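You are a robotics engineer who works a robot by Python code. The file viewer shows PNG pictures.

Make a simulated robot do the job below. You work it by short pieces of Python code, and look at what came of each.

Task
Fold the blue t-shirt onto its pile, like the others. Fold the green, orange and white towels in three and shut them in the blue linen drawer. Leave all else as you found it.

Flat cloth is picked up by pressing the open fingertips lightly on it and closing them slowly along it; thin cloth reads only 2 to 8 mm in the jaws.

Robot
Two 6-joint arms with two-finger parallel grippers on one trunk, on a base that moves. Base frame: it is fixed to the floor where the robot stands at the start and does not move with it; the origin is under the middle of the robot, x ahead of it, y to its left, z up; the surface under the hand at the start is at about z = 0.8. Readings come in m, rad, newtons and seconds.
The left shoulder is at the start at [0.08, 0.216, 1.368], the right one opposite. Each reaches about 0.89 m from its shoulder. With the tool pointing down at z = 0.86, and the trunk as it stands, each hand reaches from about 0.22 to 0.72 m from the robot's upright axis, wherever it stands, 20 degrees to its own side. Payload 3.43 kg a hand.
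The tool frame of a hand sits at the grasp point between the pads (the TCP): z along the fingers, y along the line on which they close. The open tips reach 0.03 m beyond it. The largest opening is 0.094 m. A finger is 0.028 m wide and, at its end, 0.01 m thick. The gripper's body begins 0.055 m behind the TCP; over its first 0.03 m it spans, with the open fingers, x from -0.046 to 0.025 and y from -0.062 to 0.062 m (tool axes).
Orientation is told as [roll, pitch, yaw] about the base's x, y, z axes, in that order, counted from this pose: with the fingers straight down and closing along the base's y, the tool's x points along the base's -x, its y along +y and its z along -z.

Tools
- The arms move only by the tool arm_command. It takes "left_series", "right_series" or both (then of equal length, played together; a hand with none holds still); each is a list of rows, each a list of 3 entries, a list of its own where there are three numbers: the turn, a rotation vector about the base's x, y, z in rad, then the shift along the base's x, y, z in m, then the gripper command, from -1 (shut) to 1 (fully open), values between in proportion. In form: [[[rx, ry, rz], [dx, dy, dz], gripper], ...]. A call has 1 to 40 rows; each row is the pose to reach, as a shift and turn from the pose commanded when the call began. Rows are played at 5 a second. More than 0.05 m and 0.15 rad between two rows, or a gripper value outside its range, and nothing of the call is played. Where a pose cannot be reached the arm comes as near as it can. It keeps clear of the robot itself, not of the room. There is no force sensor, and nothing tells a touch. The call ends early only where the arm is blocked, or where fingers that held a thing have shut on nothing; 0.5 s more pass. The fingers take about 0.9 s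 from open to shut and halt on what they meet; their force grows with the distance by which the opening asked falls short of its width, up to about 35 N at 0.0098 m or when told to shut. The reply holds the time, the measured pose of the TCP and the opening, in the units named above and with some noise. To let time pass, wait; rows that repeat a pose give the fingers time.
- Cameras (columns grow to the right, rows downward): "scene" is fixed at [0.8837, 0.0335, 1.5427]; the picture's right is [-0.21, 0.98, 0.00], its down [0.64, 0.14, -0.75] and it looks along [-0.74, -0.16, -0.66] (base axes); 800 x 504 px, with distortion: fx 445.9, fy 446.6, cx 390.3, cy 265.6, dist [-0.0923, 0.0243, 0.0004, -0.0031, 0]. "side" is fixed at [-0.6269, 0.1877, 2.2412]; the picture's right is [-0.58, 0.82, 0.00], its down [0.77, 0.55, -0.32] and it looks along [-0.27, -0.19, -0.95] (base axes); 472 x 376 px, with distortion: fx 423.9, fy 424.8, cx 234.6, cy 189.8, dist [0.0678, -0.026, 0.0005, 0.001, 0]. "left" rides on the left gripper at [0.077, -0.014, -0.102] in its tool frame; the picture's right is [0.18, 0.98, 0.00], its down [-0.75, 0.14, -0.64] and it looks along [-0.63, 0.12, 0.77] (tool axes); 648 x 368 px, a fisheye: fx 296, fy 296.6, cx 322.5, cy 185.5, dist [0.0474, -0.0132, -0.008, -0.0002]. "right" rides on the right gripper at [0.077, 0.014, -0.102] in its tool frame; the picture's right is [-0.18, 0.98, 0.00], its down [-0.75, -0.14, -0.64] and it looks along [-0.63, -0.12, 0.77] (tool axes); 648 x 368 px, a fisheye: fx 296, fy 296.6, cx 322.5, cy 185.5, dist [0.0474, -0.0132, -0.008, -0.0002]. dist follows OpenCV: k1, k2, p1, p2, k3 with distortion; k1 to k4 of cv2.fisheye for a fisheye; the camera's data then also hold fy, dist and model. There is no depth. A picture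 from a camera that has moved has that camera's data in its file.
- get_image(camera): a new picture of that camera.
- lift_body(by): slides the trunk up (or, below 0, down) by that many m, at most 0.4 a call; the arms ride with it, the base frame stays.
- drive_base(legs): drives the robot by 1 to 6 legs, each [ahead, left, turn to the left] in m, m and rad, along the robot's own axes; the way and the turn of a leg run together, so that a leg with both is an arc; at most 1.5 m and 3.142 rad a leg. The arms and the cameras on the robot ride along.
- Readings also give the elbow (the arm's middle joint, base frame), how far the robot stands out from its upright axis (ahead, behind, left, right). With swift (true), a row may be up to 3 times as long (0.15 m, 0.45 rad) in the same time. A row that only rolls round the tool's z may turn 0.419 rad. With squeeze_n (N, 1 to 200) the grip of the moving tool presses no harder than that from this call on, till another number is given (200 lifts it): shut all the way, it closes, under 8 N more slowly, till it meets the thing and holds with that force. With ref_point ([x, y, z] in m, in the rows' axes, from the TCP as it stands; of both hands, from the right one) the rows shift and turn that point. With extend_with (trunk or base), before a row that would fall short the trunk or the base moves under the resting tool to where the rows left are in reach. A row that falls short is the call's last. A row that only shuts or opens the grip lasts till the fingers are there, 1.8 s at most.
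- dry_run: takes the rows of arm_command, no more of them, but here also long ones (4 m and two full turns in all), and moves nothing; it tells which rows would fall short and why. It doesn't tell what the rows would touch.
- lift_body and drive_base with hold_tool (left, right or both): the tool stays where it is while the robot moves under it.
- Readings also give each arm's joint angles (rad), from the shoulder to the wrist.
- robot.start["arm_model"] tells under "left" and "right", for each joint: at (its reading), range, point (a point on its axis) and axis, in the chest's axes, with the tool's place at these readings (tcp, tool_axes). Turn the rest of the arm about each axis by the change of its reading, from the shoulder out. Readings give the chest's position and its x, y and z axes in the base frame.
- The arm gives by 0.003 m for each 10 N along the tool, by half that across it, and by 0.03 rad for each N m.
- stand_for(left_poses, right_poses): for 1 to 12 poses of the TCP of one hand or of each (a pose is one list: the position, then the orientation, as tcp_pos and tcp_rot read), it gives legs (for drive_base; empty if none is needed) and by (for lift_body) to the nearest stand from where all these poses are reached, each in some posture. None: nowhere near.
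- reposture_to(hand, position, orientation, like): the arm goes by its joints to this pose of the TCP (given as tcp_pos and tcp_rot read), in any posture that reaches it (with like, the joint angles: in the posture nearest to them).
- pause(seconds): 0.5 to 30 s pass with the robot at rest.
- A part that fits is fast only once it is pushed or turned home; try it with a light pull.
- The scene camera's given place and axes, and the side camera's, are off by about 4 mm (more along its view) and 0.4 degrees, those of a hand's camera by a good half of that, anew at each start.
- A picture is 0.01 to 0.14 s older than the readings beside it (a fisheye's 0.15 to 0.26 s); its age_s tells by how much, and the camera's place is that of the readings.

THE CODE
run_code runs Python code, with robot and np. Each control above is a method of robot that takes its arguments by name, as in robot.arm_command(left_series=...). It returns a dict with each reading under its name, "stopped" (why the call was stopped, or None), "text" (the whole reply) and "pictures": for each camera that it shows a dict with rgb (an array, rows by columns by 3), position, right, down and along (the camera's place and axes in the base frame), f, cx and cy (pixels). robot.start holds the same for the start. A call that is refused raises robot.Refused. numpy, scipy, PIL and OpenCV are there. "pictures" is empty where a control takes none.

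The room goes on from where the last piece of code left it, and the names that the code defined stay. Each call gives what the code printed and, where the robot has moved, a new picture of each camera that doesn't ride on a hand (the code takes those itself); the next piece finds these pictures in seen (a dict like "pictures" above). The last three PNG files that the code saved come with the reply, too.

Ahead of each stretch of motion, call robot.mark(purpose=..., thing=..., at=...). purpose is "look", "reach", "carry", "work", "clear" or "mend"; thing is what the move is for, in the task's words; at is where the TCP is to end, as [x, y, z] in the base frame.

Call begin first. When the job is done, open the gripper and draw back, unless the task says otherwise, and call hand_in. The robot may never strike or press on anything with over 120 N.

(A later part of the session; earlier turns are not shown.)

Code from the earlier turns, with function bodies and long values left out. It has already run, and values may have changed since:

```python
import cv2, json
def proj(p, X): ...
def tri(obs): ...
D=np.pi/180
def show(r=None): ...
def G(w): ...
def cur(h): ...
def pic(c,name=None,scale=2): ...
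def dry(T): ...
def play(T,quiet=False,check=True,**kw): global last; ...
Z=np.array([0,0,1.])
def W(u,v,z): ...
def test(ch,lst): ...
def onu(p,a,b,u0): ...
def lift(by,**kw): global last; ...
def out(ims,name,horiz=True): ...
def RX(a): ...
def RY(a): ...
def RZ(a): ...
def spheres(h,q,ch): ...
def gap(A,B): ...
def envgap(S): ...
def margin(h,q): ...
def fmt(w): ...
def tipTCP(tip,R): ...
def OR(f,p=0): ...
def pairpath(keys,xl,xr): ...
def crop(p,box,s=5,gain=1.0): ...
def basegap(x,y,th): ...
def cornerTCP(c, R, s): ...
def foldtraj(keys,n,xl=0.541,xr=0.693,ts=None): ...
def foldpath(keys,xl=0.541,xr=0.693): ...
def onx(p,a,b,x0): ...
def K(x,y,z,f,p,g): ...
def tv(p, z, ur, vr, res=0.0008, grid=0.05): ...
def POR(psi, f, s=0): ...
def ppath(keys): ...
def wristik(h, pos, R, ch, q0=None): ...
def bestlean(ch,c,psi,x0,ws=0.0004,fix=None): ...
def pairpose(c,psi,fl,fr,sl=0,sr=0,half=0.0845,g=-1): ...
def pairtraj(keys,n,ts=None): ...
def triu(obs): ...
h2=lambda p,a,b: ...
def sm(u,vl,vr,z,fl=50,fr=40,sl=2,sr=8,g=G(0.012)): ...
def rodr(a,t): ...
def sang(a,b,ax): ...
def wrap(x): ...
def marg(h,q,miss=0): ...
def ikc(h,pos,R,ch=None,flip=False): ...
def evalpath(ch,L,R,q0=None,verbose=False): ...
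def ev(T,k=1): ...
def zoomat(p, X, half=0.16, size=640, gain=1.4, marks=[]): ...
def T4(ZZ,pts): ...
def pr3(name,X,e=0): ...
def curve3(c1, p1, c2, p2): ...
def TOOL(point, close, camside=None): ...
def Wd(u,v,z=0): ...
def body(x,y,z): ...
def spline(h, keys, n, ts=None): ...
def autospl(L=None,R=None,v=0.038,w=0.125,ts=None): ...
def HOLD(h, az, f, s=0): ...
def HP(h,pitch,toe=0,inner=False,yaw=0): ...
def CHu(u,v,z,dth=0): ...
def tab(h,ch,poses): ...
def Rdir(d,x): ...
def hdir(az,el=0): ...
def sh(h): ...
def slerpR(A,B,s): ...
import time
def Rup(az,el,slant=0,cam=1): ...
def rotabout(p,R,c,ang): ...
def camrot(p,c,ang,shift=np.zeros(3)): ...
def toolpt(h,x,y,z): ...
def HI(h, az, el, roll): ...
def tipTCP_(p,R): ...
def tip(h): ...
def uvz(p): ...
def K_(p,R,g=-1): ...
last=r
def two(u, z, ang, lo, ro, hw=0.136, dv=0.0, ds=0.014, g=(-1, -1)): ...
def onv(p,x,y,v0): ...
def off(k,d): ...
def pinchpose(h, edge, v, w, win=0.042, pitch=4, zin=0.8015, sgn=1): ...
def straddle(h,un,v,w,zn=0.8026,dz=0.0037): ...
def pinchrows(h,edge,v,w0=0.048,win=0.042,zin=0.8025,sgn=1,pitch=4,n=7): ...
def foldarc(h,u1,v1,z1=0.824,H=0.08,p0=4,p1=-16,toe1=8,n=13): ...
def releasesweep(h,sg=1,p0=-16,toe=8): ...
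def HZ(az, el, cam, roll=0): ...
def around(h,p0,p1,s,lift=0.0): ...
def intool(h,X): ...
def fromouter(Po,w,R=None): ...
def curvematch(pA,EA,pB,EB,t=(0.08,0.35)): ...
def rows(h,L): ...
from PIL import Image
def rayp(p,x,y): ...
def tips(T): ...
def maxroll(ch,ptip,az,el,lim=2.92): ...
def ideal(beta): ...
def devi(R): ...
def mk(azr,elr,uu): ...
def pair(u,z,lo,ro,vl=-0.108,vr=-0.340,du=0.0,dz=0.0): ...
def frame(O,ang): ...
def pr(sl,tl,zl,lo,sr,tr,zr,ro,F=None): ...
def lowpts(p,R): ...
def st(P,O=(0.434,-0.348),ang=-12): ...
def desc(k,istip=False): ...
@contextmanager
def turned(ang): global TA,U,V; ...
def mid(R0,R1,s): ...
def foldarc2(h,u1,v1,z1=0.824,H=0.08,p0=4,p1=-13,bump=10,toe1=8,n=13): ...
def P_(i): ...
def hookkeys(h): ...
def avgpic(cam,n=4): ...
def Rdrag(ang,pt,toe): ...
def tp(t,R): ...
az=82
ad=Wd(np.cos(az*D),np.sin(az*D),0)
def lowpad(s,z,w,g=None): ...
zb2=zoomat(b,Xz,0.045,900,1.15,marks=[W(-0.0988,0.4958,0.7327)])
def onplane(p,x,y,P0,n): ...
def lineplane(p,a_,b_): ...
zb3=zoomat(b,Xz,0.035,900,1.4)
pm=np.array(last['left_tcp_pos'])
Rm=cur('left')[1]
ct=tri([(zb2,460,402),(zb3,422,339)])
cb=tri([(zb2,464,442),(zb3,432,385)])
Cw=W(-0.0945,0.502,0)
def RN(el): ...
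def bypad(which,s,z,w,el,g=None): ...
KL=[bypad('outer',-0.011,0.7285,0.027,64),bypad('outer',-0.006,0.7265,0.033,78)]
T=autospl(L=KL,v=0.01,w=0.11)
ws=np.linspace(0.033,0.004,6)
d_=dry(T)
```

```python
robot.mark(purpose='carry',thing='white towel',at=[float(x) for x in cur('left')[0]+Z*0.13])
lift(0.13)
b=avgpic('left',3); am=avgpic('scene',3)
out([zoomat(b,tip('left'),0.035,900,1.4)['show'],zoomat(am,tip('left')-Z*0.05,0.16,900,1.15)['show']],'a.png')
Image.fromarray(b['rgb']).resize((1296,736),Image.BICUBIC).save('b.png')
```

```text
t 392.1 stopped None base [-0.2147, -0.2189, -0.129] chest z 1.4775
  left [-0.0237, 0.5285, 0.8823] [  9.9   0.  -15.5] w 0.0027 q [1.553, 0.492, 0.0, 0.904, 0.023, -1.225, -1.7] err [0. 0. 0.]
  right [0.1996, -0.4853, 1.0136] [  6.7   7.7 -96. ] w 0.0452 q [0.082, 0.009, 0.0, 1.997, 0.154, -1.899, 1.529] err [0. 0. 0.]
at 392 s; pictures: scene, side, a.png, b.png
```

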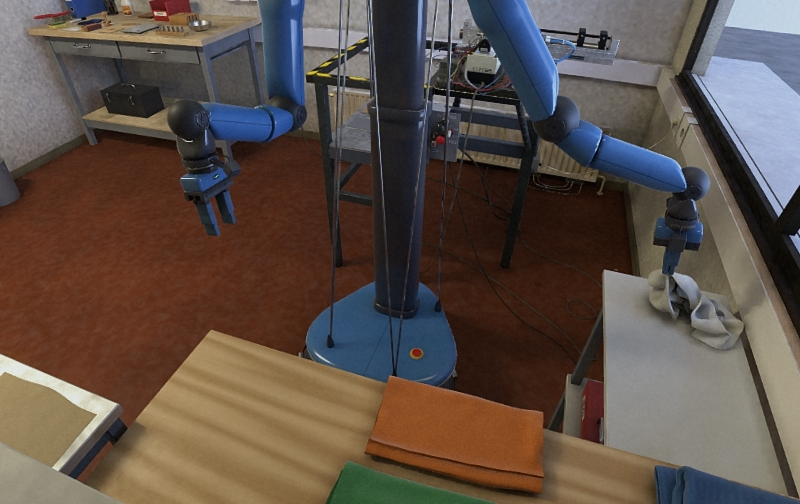

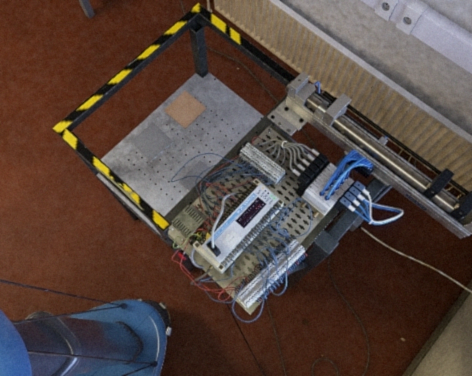

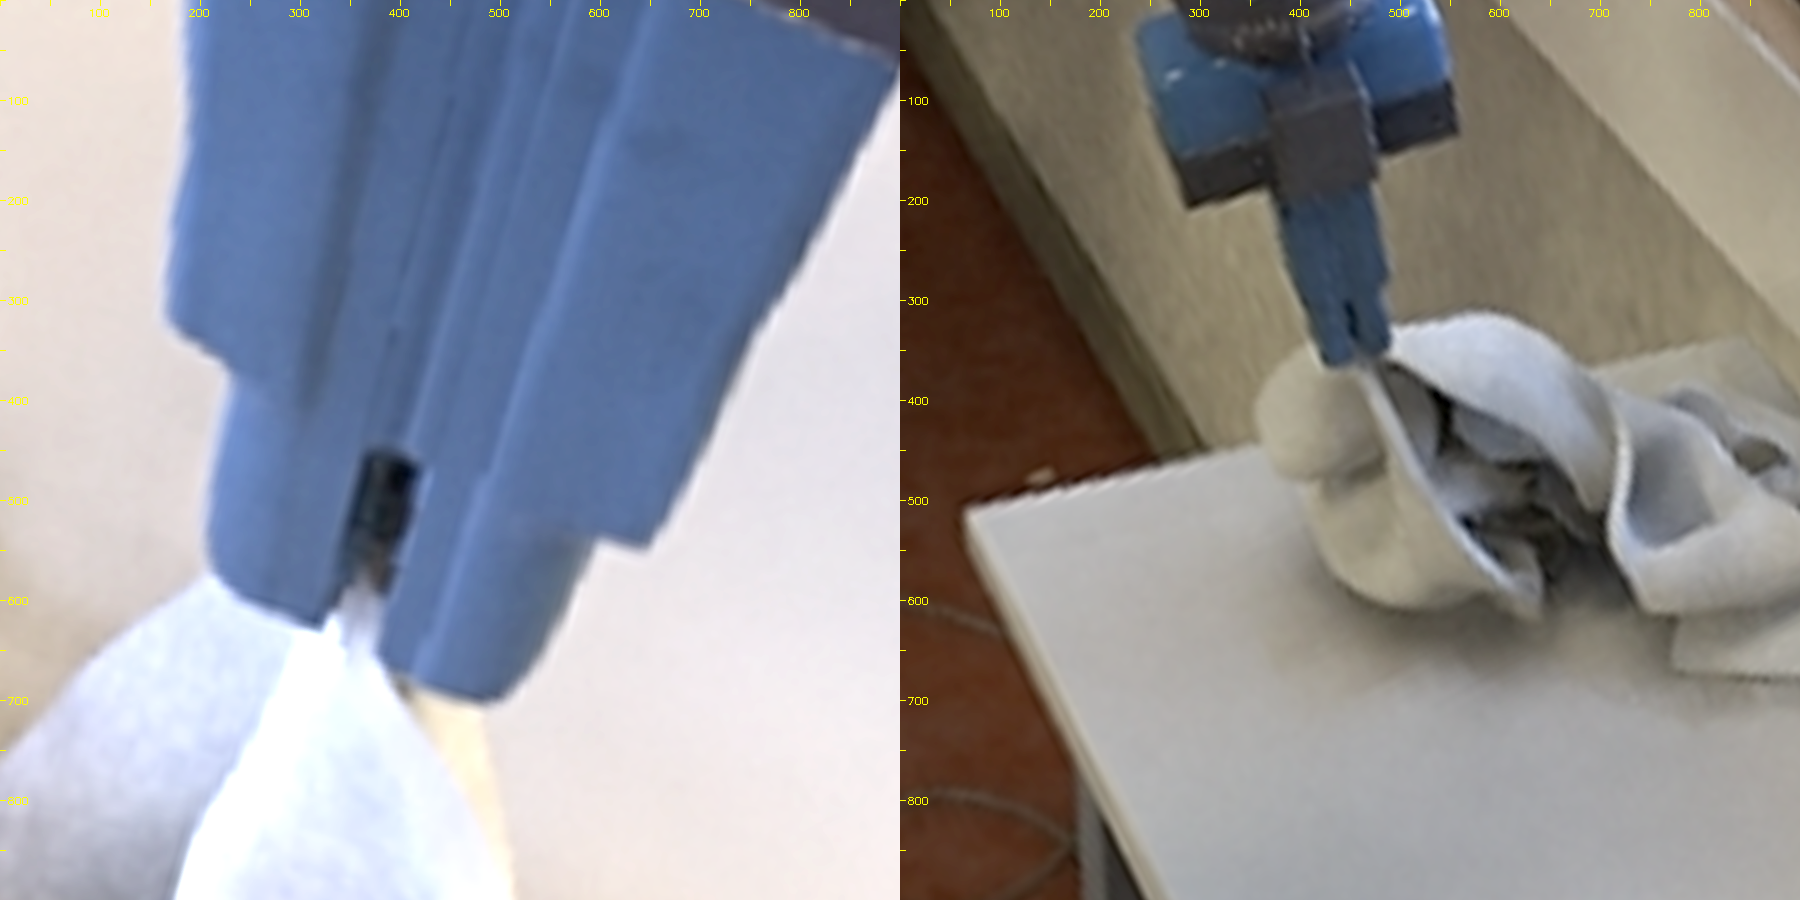

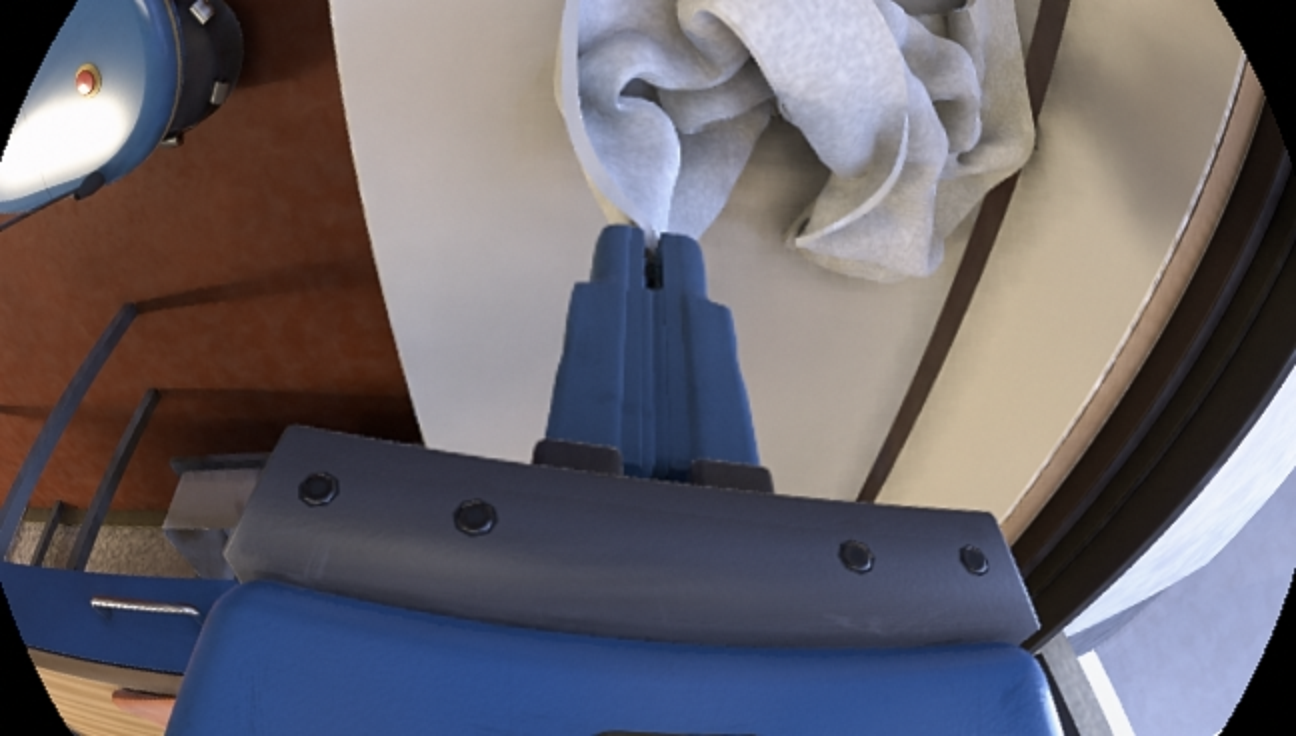

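```python
bH0=b
KL=[K_(W(-0.075,0.54,0.98),HZ(80,-66,-1,0)),K_(W(-0.03,0.555,1.13),HZ(74,-44,-1,0)),K_(W(0.03,0.555,1.25),HZ(66,-25,-1,0)),K_(W(0.09,0.54,1.325),HZ(56,-14,-1,0))]
T=autospl(L=KL,v=0.032,w=0.1)
d_=dry(T); print(ev(T),d_)
if d_.startswith('every'):
    robot.mark(purpose='carry',thing='white towel',at=[float(x) for x in T['left'][-1][0]])
    play(T)
    b=avgpic('left',1); a=pic('scene')
    out([zoomat(b,tip('left'),0.035,900,1.2)['show'],zoomat(a,tip('left')-Z*0.27,0.33,900,1.15)['show']],'a.png')
    Image.fromarray(b['rgb']).resize((1296,736),Image.BICUBIC).save('b.png')
```

```text
16 rows err 0.000 marg 0.12 gap 0.321 env 0.161 cart every row is in reach
t 396.0 stopped None base [-0.2147, -0.2189, -0.129] chest z 1.4775
  left [0.1395, 0.5024, 1.3329] [ 74.4  -4.3 -27.7] w 0.0027 q [1.281, 0.351, 0.0, 2.178, 0.087, -1.232, -1.545] err [0.4 0.2 0.6]
  right [0.1994, -0.4851, 1.014] [  6.7   7.7 -96. ] w 0.0452 q [0.08, 0.007, 0.0, 1.998, 0.154, -1.901, 1.531] err [-0.2  0.2  0.4]
at 396 s; pictures: scene, side, a.png, b.png
```

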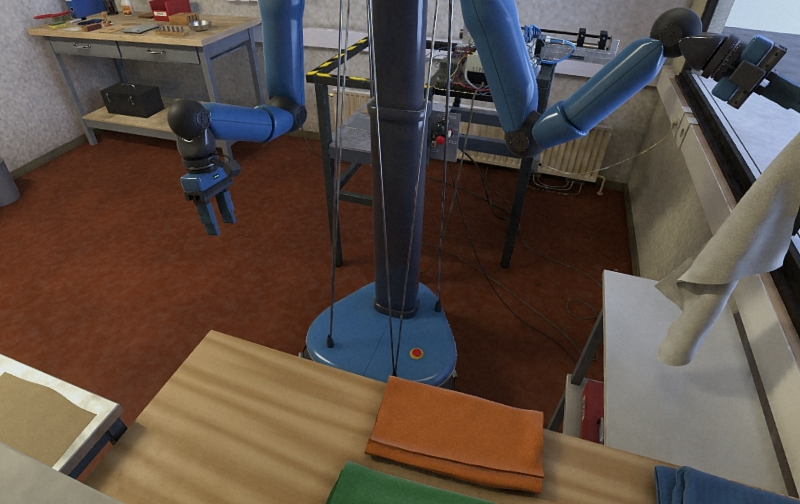

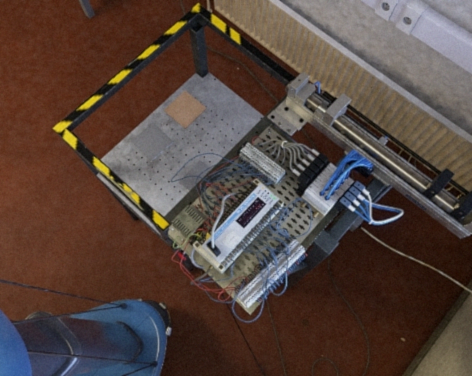

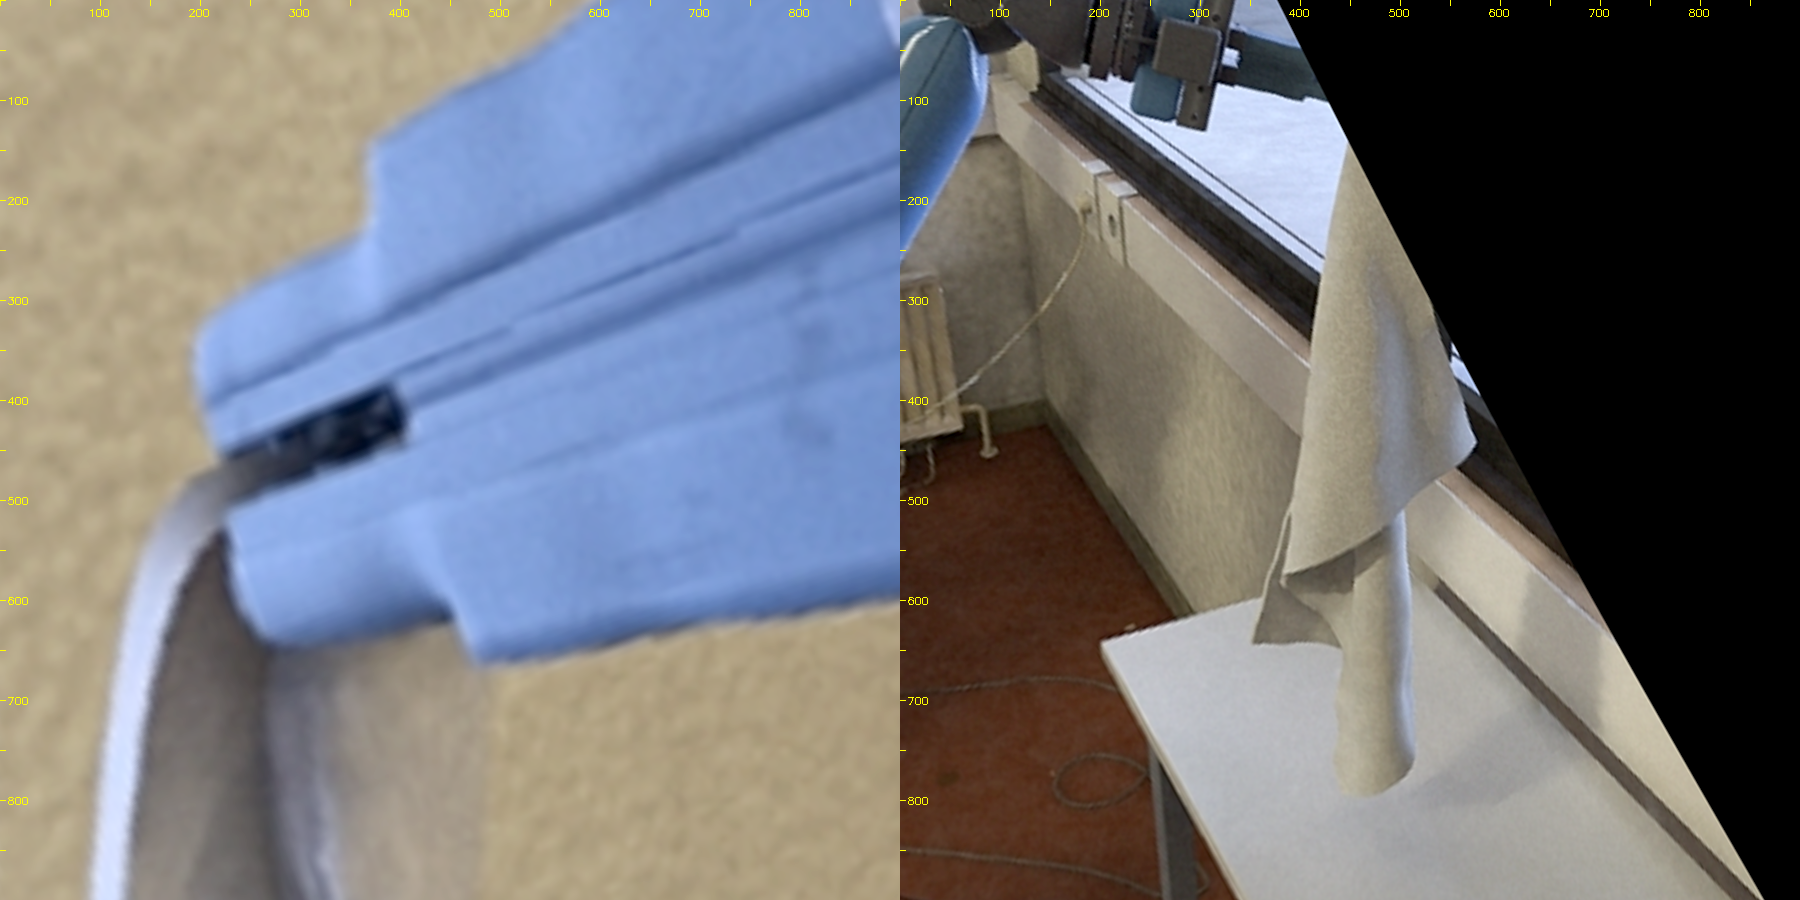

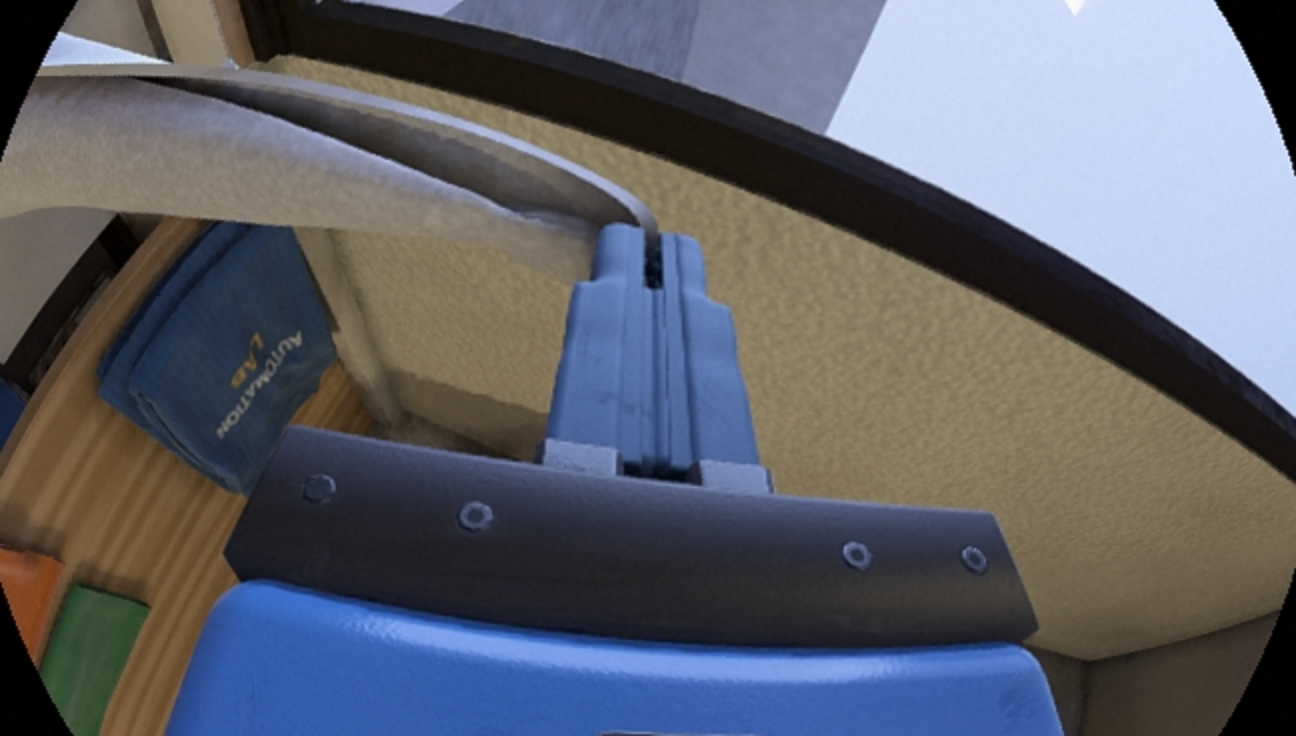

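```python
b2=avgpic('left',2); a2=pic('scene')
out([zoomat(b2,tip('left'),0.035,700,1.2)['show'],zoomat(a2,tip('left')-Z*0.33,0.24,700,1.3)['show'],zoomat(b2,tip('left')-Z*0.25,0.25,700,1.2)['show']],'a.png')
za=zoomat(a,tip('left')-Z*0.27,0.33,900,1.15)
for x,y in [(383,578),(353,643),(577,440),(470,795)]:
    print((x,y),[uvz(onu(za,x,y,u0)) for u0 in (0.0,0.09,0.18)])
```

```text
(383, 578) [array([-0.   ,  0.523,  0.891]), array([0.09 , 0.484, 0.958]), array([0.18 , 0.445, 1.026])]
(353, 643) [array([0.   , 0.494, 0.834]), array([0.09 , 0.458, 0.907]), array([0.18 , 0.422, 0.98 ])]
(577, 440) [array([0.   , 0.708, 0.977]), array([0.09 , 0.65 , 1.036]), array([0.18 , 0.592, 1.094])]
(470, 795) [array([-0.   ,  0.607,  0.613]), array([0.09 , 0.56 , 0.709]), array([0.18 , 0.512, 0.805])]
at 399 s; pictures: none, as the robot has not moved
```

```python
b2=avgpic('left',2); a2=pic('scene')
za2=zoomat(a2,tip('left')-Z*0.33,0.24,800,1.3)
out([zoomat(b2,tip('left'),0.035,800,1.2)['show'],za2['show']],'c.png')
out([zoomat(b2,tip('left')-Z*0.22,0.25,800,1.2)['show']],'b.png')
```

```text
at 402 s; pictures: c.png, b.png
```

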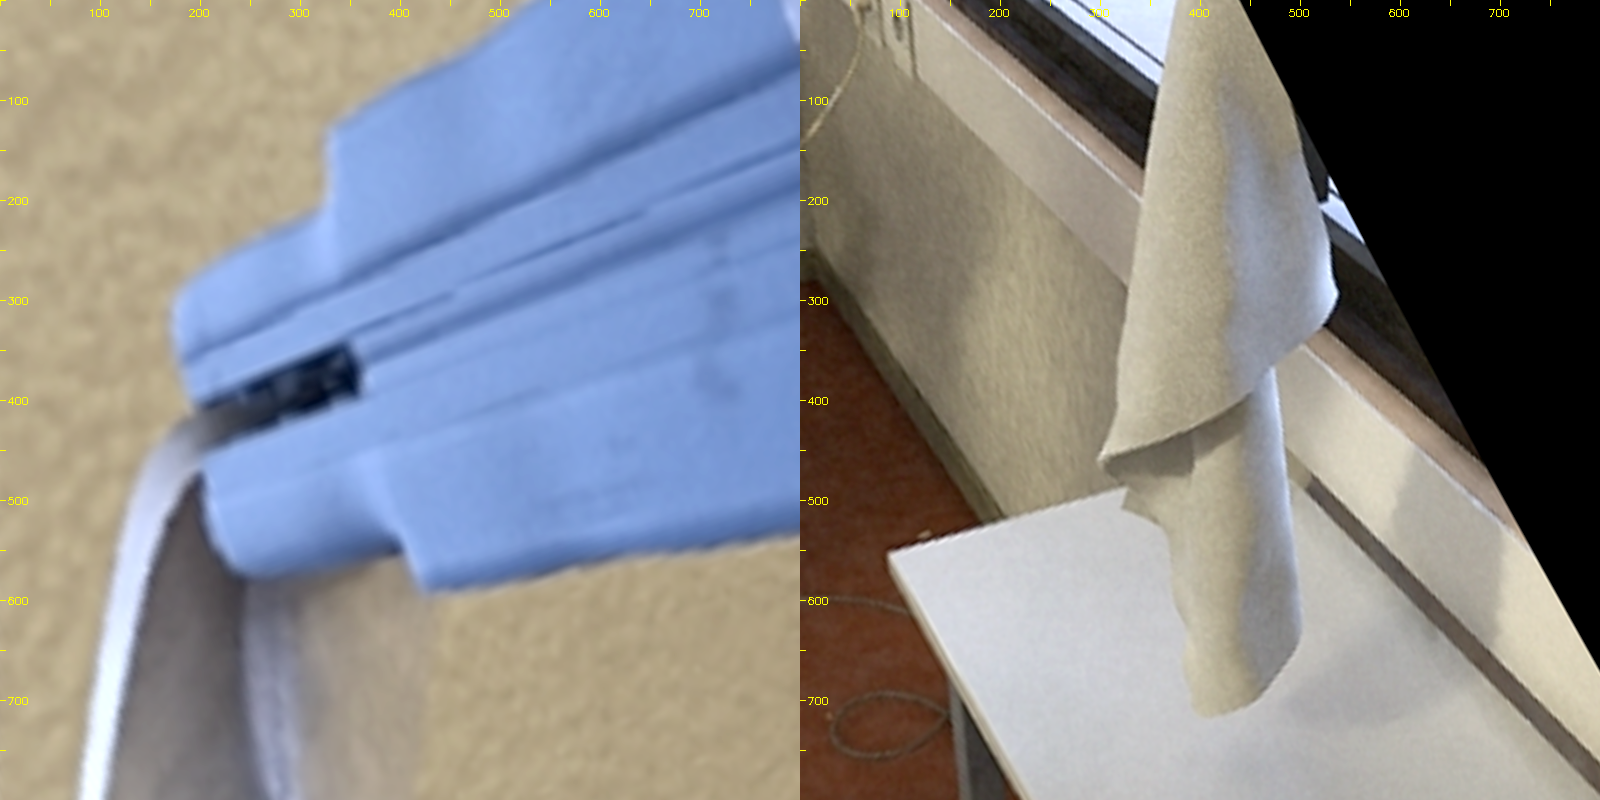

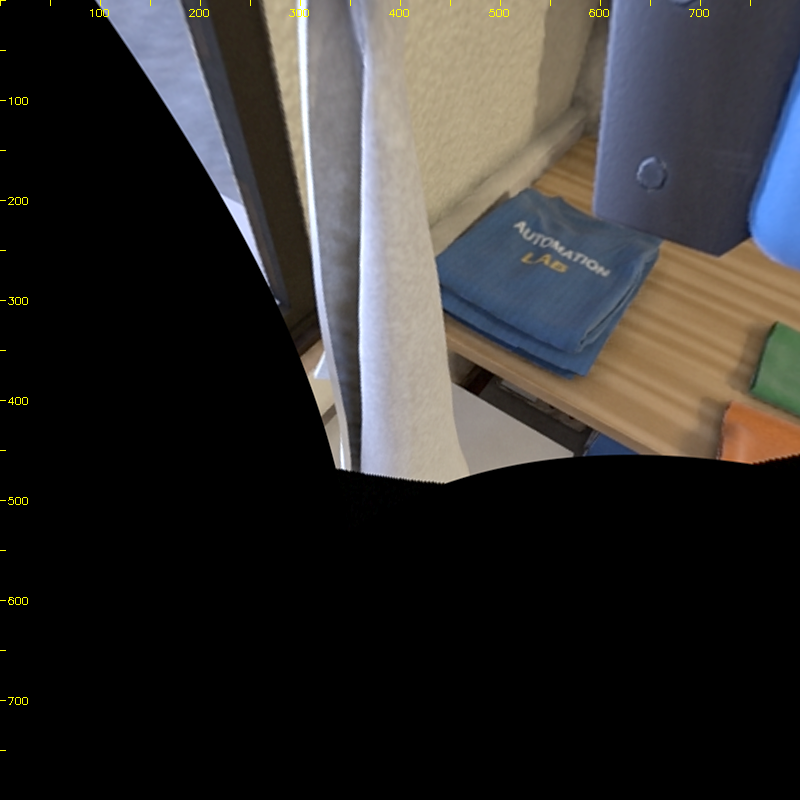

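```python
kl=[((0.19,0.43,1.36),22),((0.255,0.27,1.385),-12),((0.28,0.08,1.39),-45),((0.278,-0.08,1.388),-68),((0.275,-0.20,1.385),-80)]
KL=[K_(W(*p),HZ(az_,-11,-1,0)) for p,az_ in kl]
R0=cur('right')[1]; R1=HI('right',82,22,90); t0=tip('right'); t1=W(0.29,-0.44,1.10)
KR=[K_(t0+(t1-t0)*s+Z*0.0,mid(R0,R1,s),G(0.045)) for s in (0.22,0.46,0.7,0.88,1.0)]
T=autospl(L=KL,R=KR,v=0.032,w=0.095)
d_=dry(T); print(ev(T),d_)
if d_.startswith('every'):
    robot.mark(purpose='carry',thing='white towel',at=[float(x) for x in T['left'][-1][0]])
    play(T)
    a=pic('scene','a.png'); b=pic('left','b.png'); c=pic('right','c.png')
```

```text
28 rows err 0.000 marg 0.00 gap 0.321 env 0.253 table right hand would fall short: row 24, 25, 26, 27, 28 (row 24: joint 5 at its end (1 is at the shoulder); short by 0.002 m and 0.052 rad; the last pose is in reach with the trunk moved by -0.05 m; with extend_with the robot looks for a place from which the rows are in reach)
at 404 s; pictures: scene, side
```

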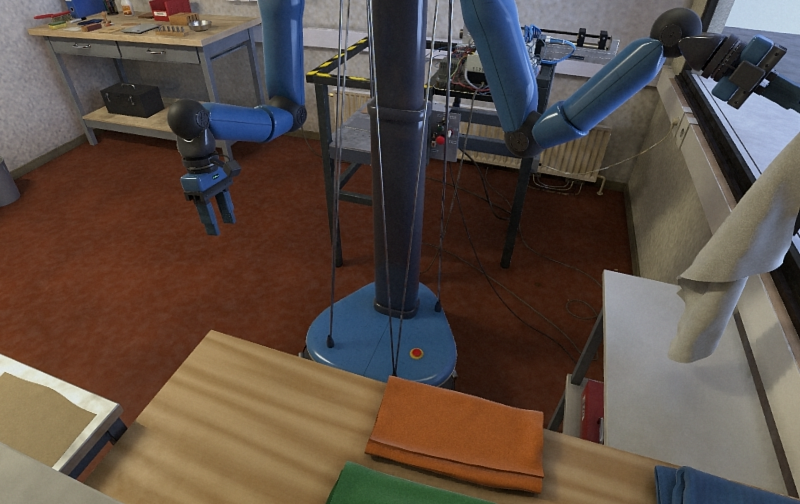

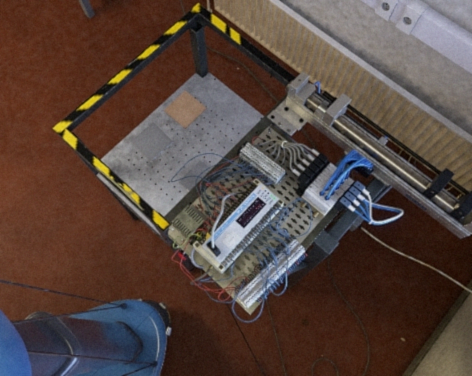

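```python
kl=[((0.19,0.43,1.36),22),((0.255,0.28,1.385),-12),((0.28,0.11,1.39),-45),((0.278,-0.03,1.388),-68),((0.275,-0.14,1.385),-82)]
KL=[K_(W(*p),HZ(az_,-11,-1,0)) for p,az_ in kl]
R1=HI('right',75,22,90); t1=W(0.27,-0.375,1.10)
KR=[K_(t0+(t1-t0)*s,mid(R0,R1,s),G(0.045)) for s in (0.22,0.46,0.7,0.88,1.0)]
T=autospl(L=KL,R=KR,v=0.032,w=0.095)
d_=dry(T); print(ev(T),d_)
if d_.startswith('every'):
    robot.mark(purpose='carry',thing='white towel',at=[float(x) for x in T['left'][-1][0]])
    play(T)
    a=pic('scene','a.png'); b=pic('left','b.png'); c=pic('right','c.png')
```

```text
27 rows err 0.000 marg 0.12 gap 0.321 env 0.253 table every row is in reach
t 412.7 stopped None base [-0.2147, -0.2189, -0.129] chest z 1.4775
  left [0.2537, -0.1447, 1.3915] [  77.2   -4.8 -165.8] w 0.0027 q [0.319, 0.384, 0.0, 2.381, 1.45, -1.765, -1.869] err [-0.8 -0.1  0.8]
  right [0.2091, -0.4316, 1.089] [167.   54.9  54.5] w 0.0452 q [0.323, 0.079, 0.0, 1.138, 2.112, -1.854, 1.171] err [-0.1  0.6  0.2]
at 415 s; pictures: scene, side, a.png, b.png, c.png
```

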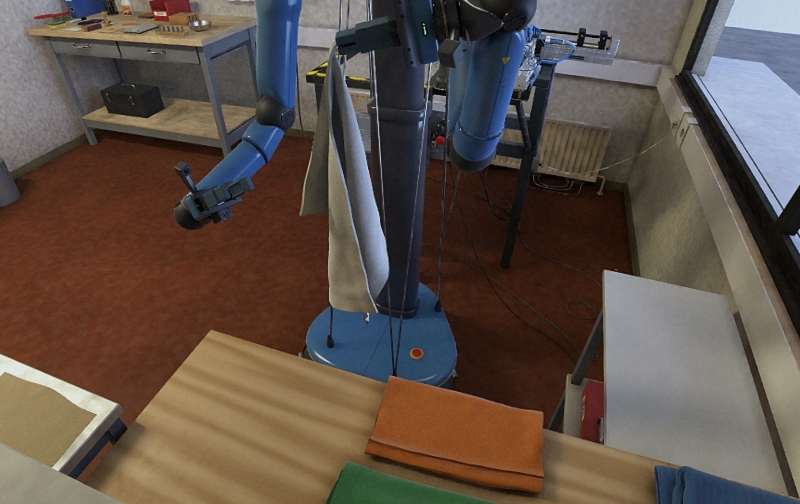

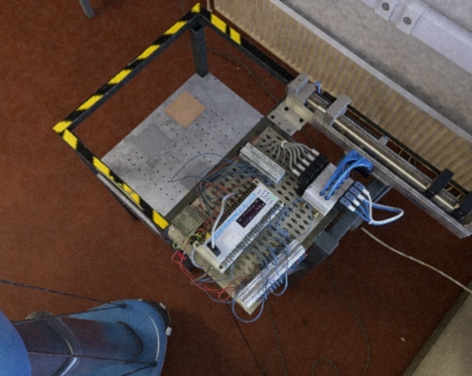

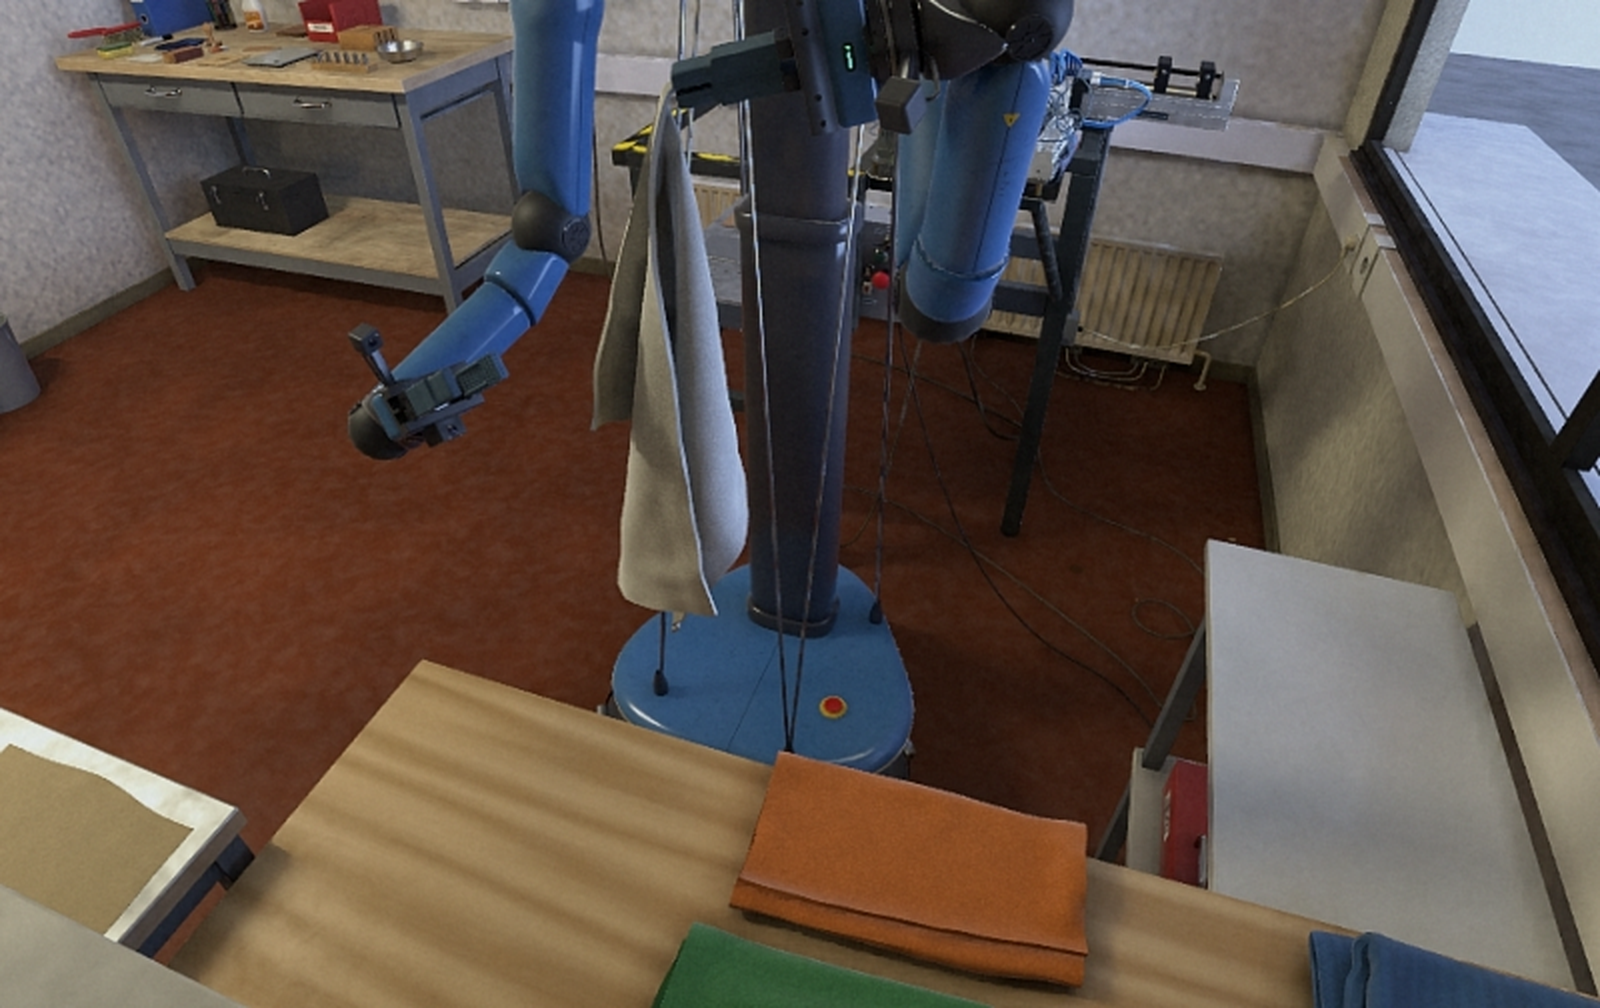

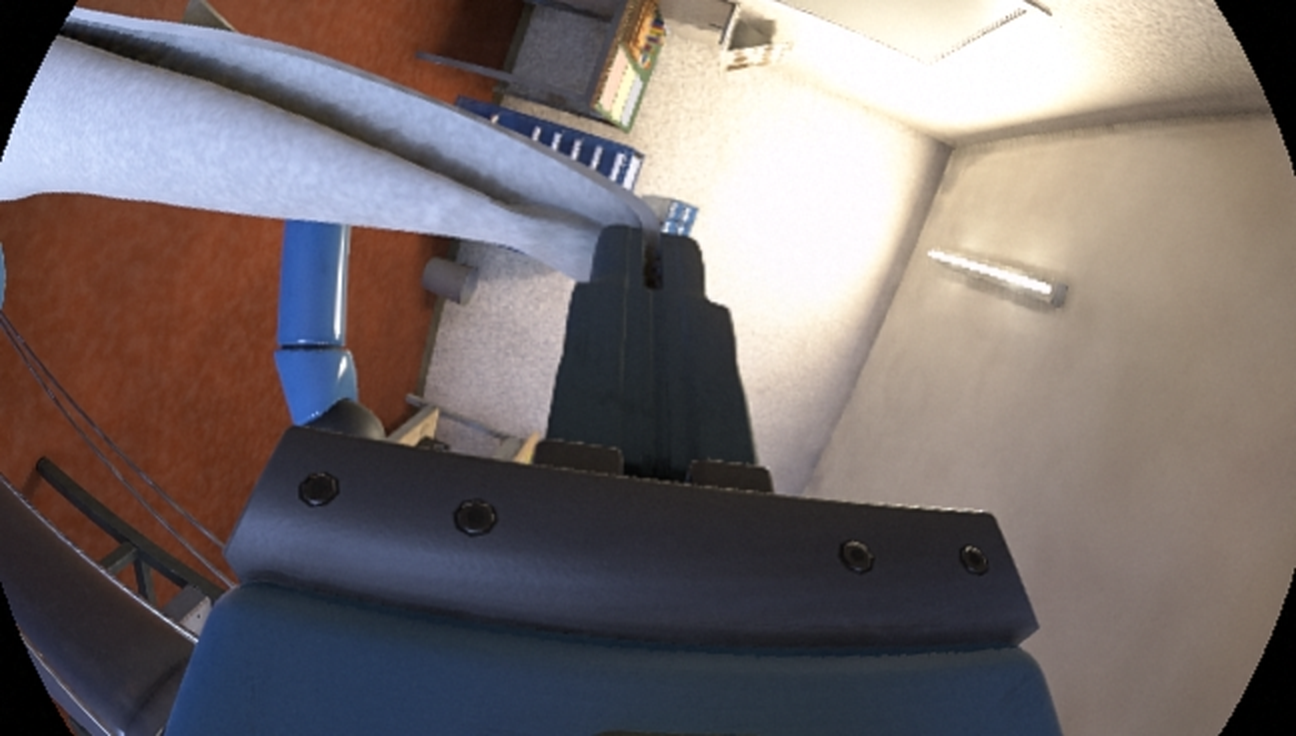

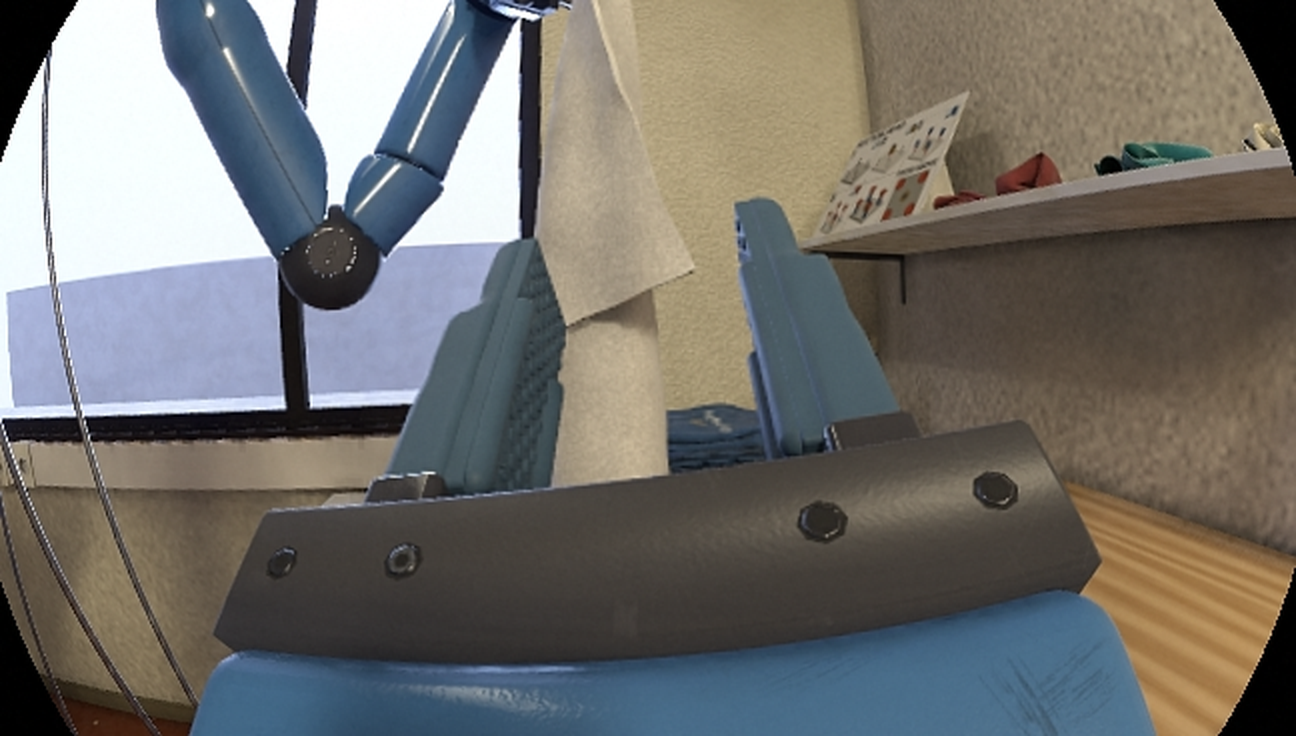

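```python
time.sleep(1.5)
a=pic('scene'); c=pic('right'); b=pic('left'); a_=pic('scene')
X=tri([(a,295,215),(c,347,134.5)])[0]; print(uvz(X))
za=zoomat(a,X,0.10,700,1.5); zc=zoomat(c,X,0.10,700,1.1); za_=zoomat(a_,X,0.10,700,1.5)
out([za['show'],zc['show'],za_['show']],'a.png')
```

```text
[ 0.332 -0.212  1.115]
at 417 s; pictures: none, as the robot has not moved
```

```python
a=pic('scene'); c=pic('right'); b=pic('left'); a_=pic('scene')
za=zoomat(a,X,0.10,800,1.5); zc=zoomat(c,X,0.10,800,1.1); za_=zoomat(a_,X,0.10,800,1.5); zb=zoomat(b,X,0.10,800,1.3)
out([za['show'],zc['show']],'a.png'); out([za_['show'],zb['show']],'b.png')
```

```text
at 420 s; pictures: a.png, b.png
```

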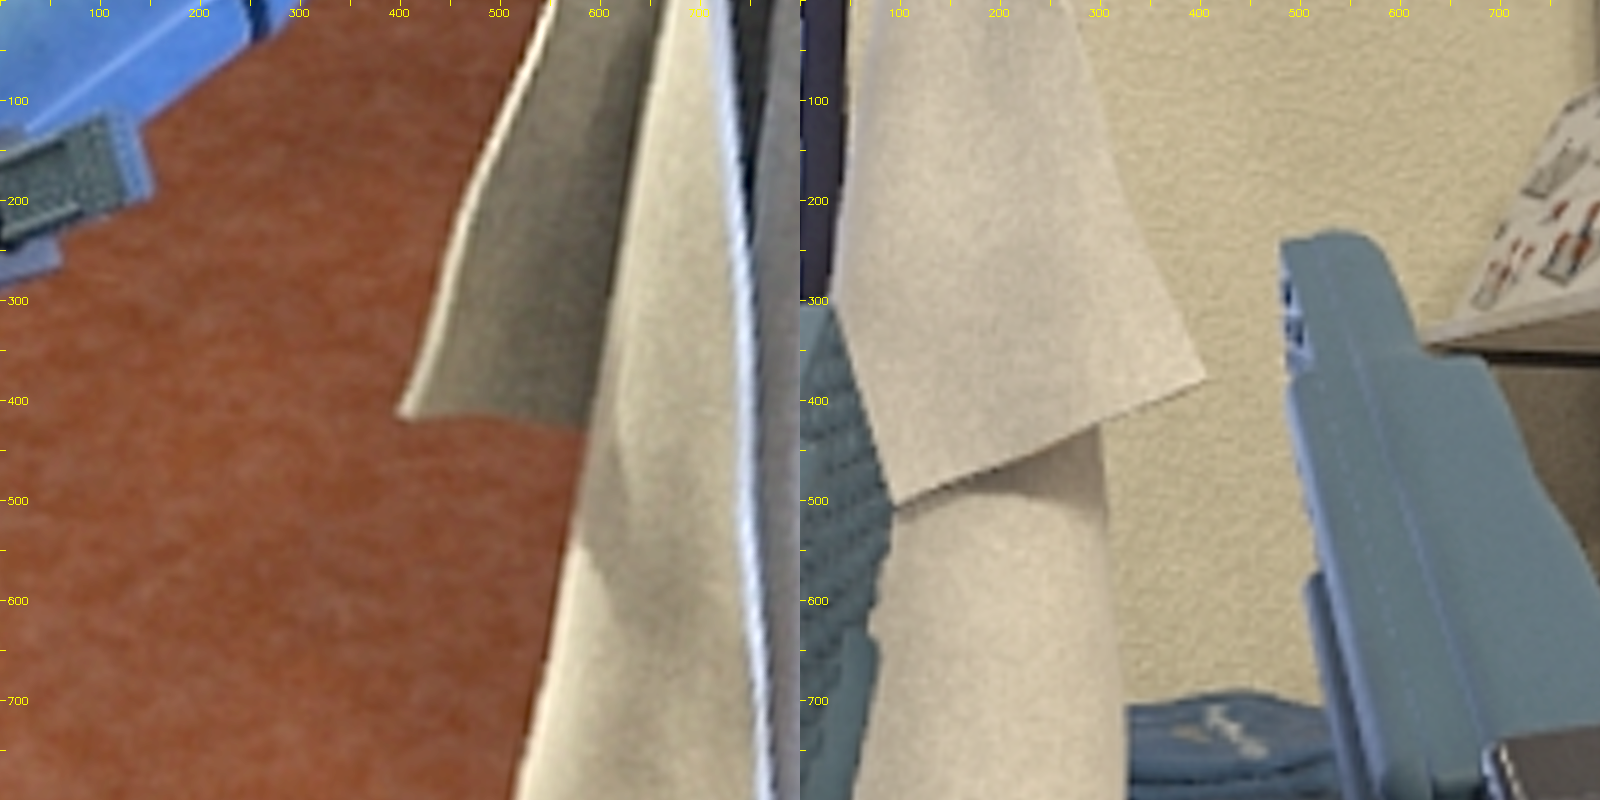

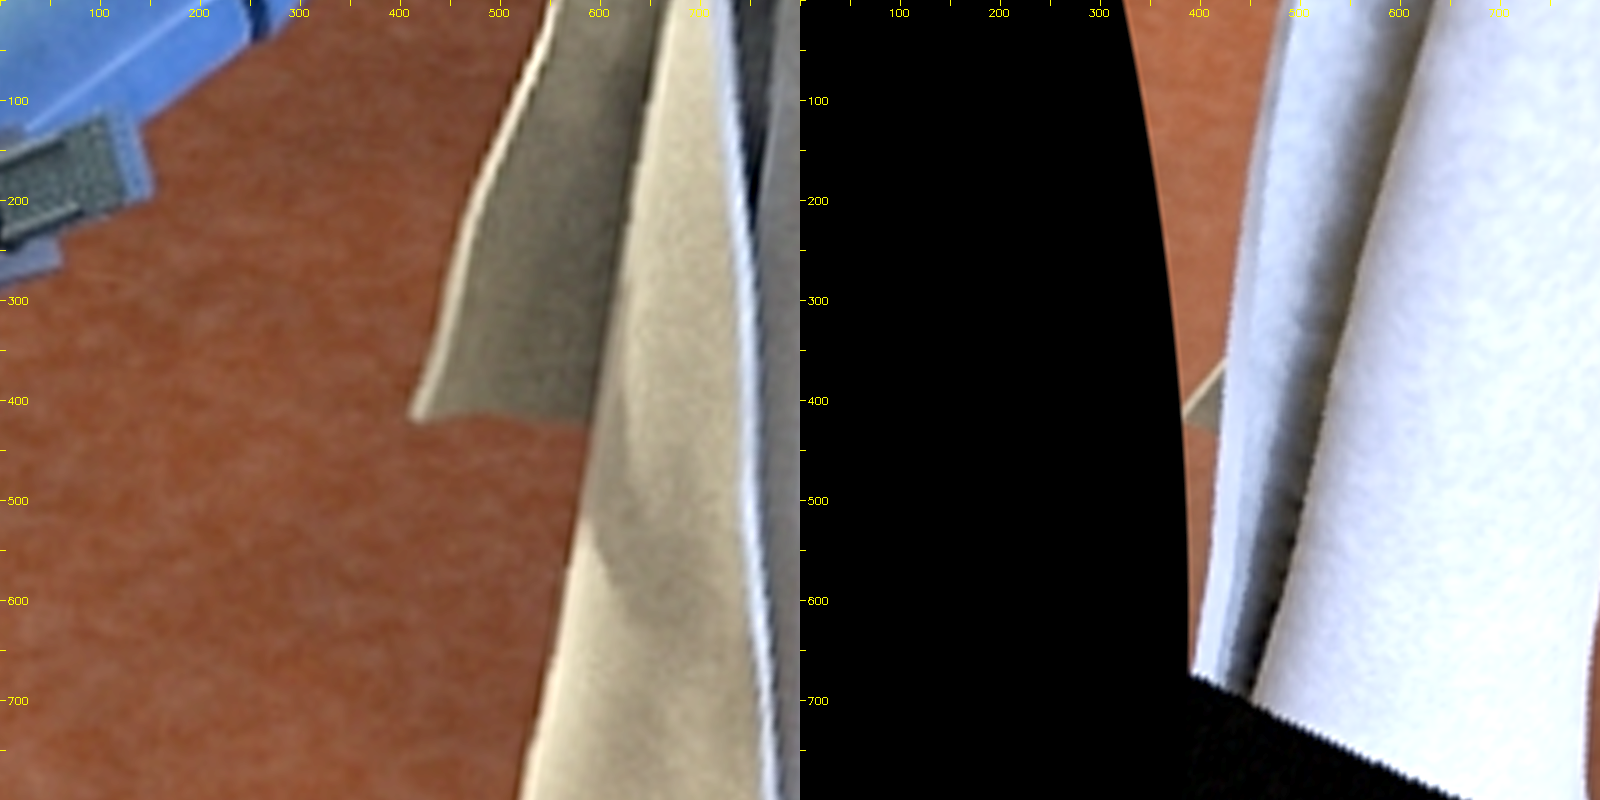

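```python
import inspect
show()
ps=avgpic('scene',4); pr_=avgpic('right',4); pl_=avgpic('left',4); pd=avgpic('side',3)
print(uvz(X))
za=zoomat(ps,X,0.16,600); zc=zoomat(pr_,X,0.16,600); zb=zoomat(pl_,X,0.16,600)
out([za['show'],zc['show'],zb['show']],'a.png')
out([cv2.resize(ps['rgb'],None,fx=2,fy=2,interpolation=cv2.INTER_CUBIC)],'b.png')
out([cv2.resize(pr_['rgb'],None,fx=2,fy=2,interpolation=cv2.INTER_CUBIC)],'c.png')
```

```text
t 412.7 stopped None base [-0.2147, -0.2189, -0.129] chest z 1.4775
  left [0.2537, -0.1447, 1.3915] [  77.2   -4.8 -165.8] w 0.0027 q [0.319, 0.384, 0.0, 2.381, 1.45, -1.765, -1.869] err [-0.8 -0.1  0.8]
  right [0.2091, -0.4316, 1.089] [167.   54.9  54.5] w 0.0452 q [0.323, 0.079, 0.0, 1.138, 2.112, -1.854, 1.171] err [-0.1  0.6  0.2]
[ 0.332 -0.212  1.115]
at 424 s; pictures: a.png, b.png, c.png
```

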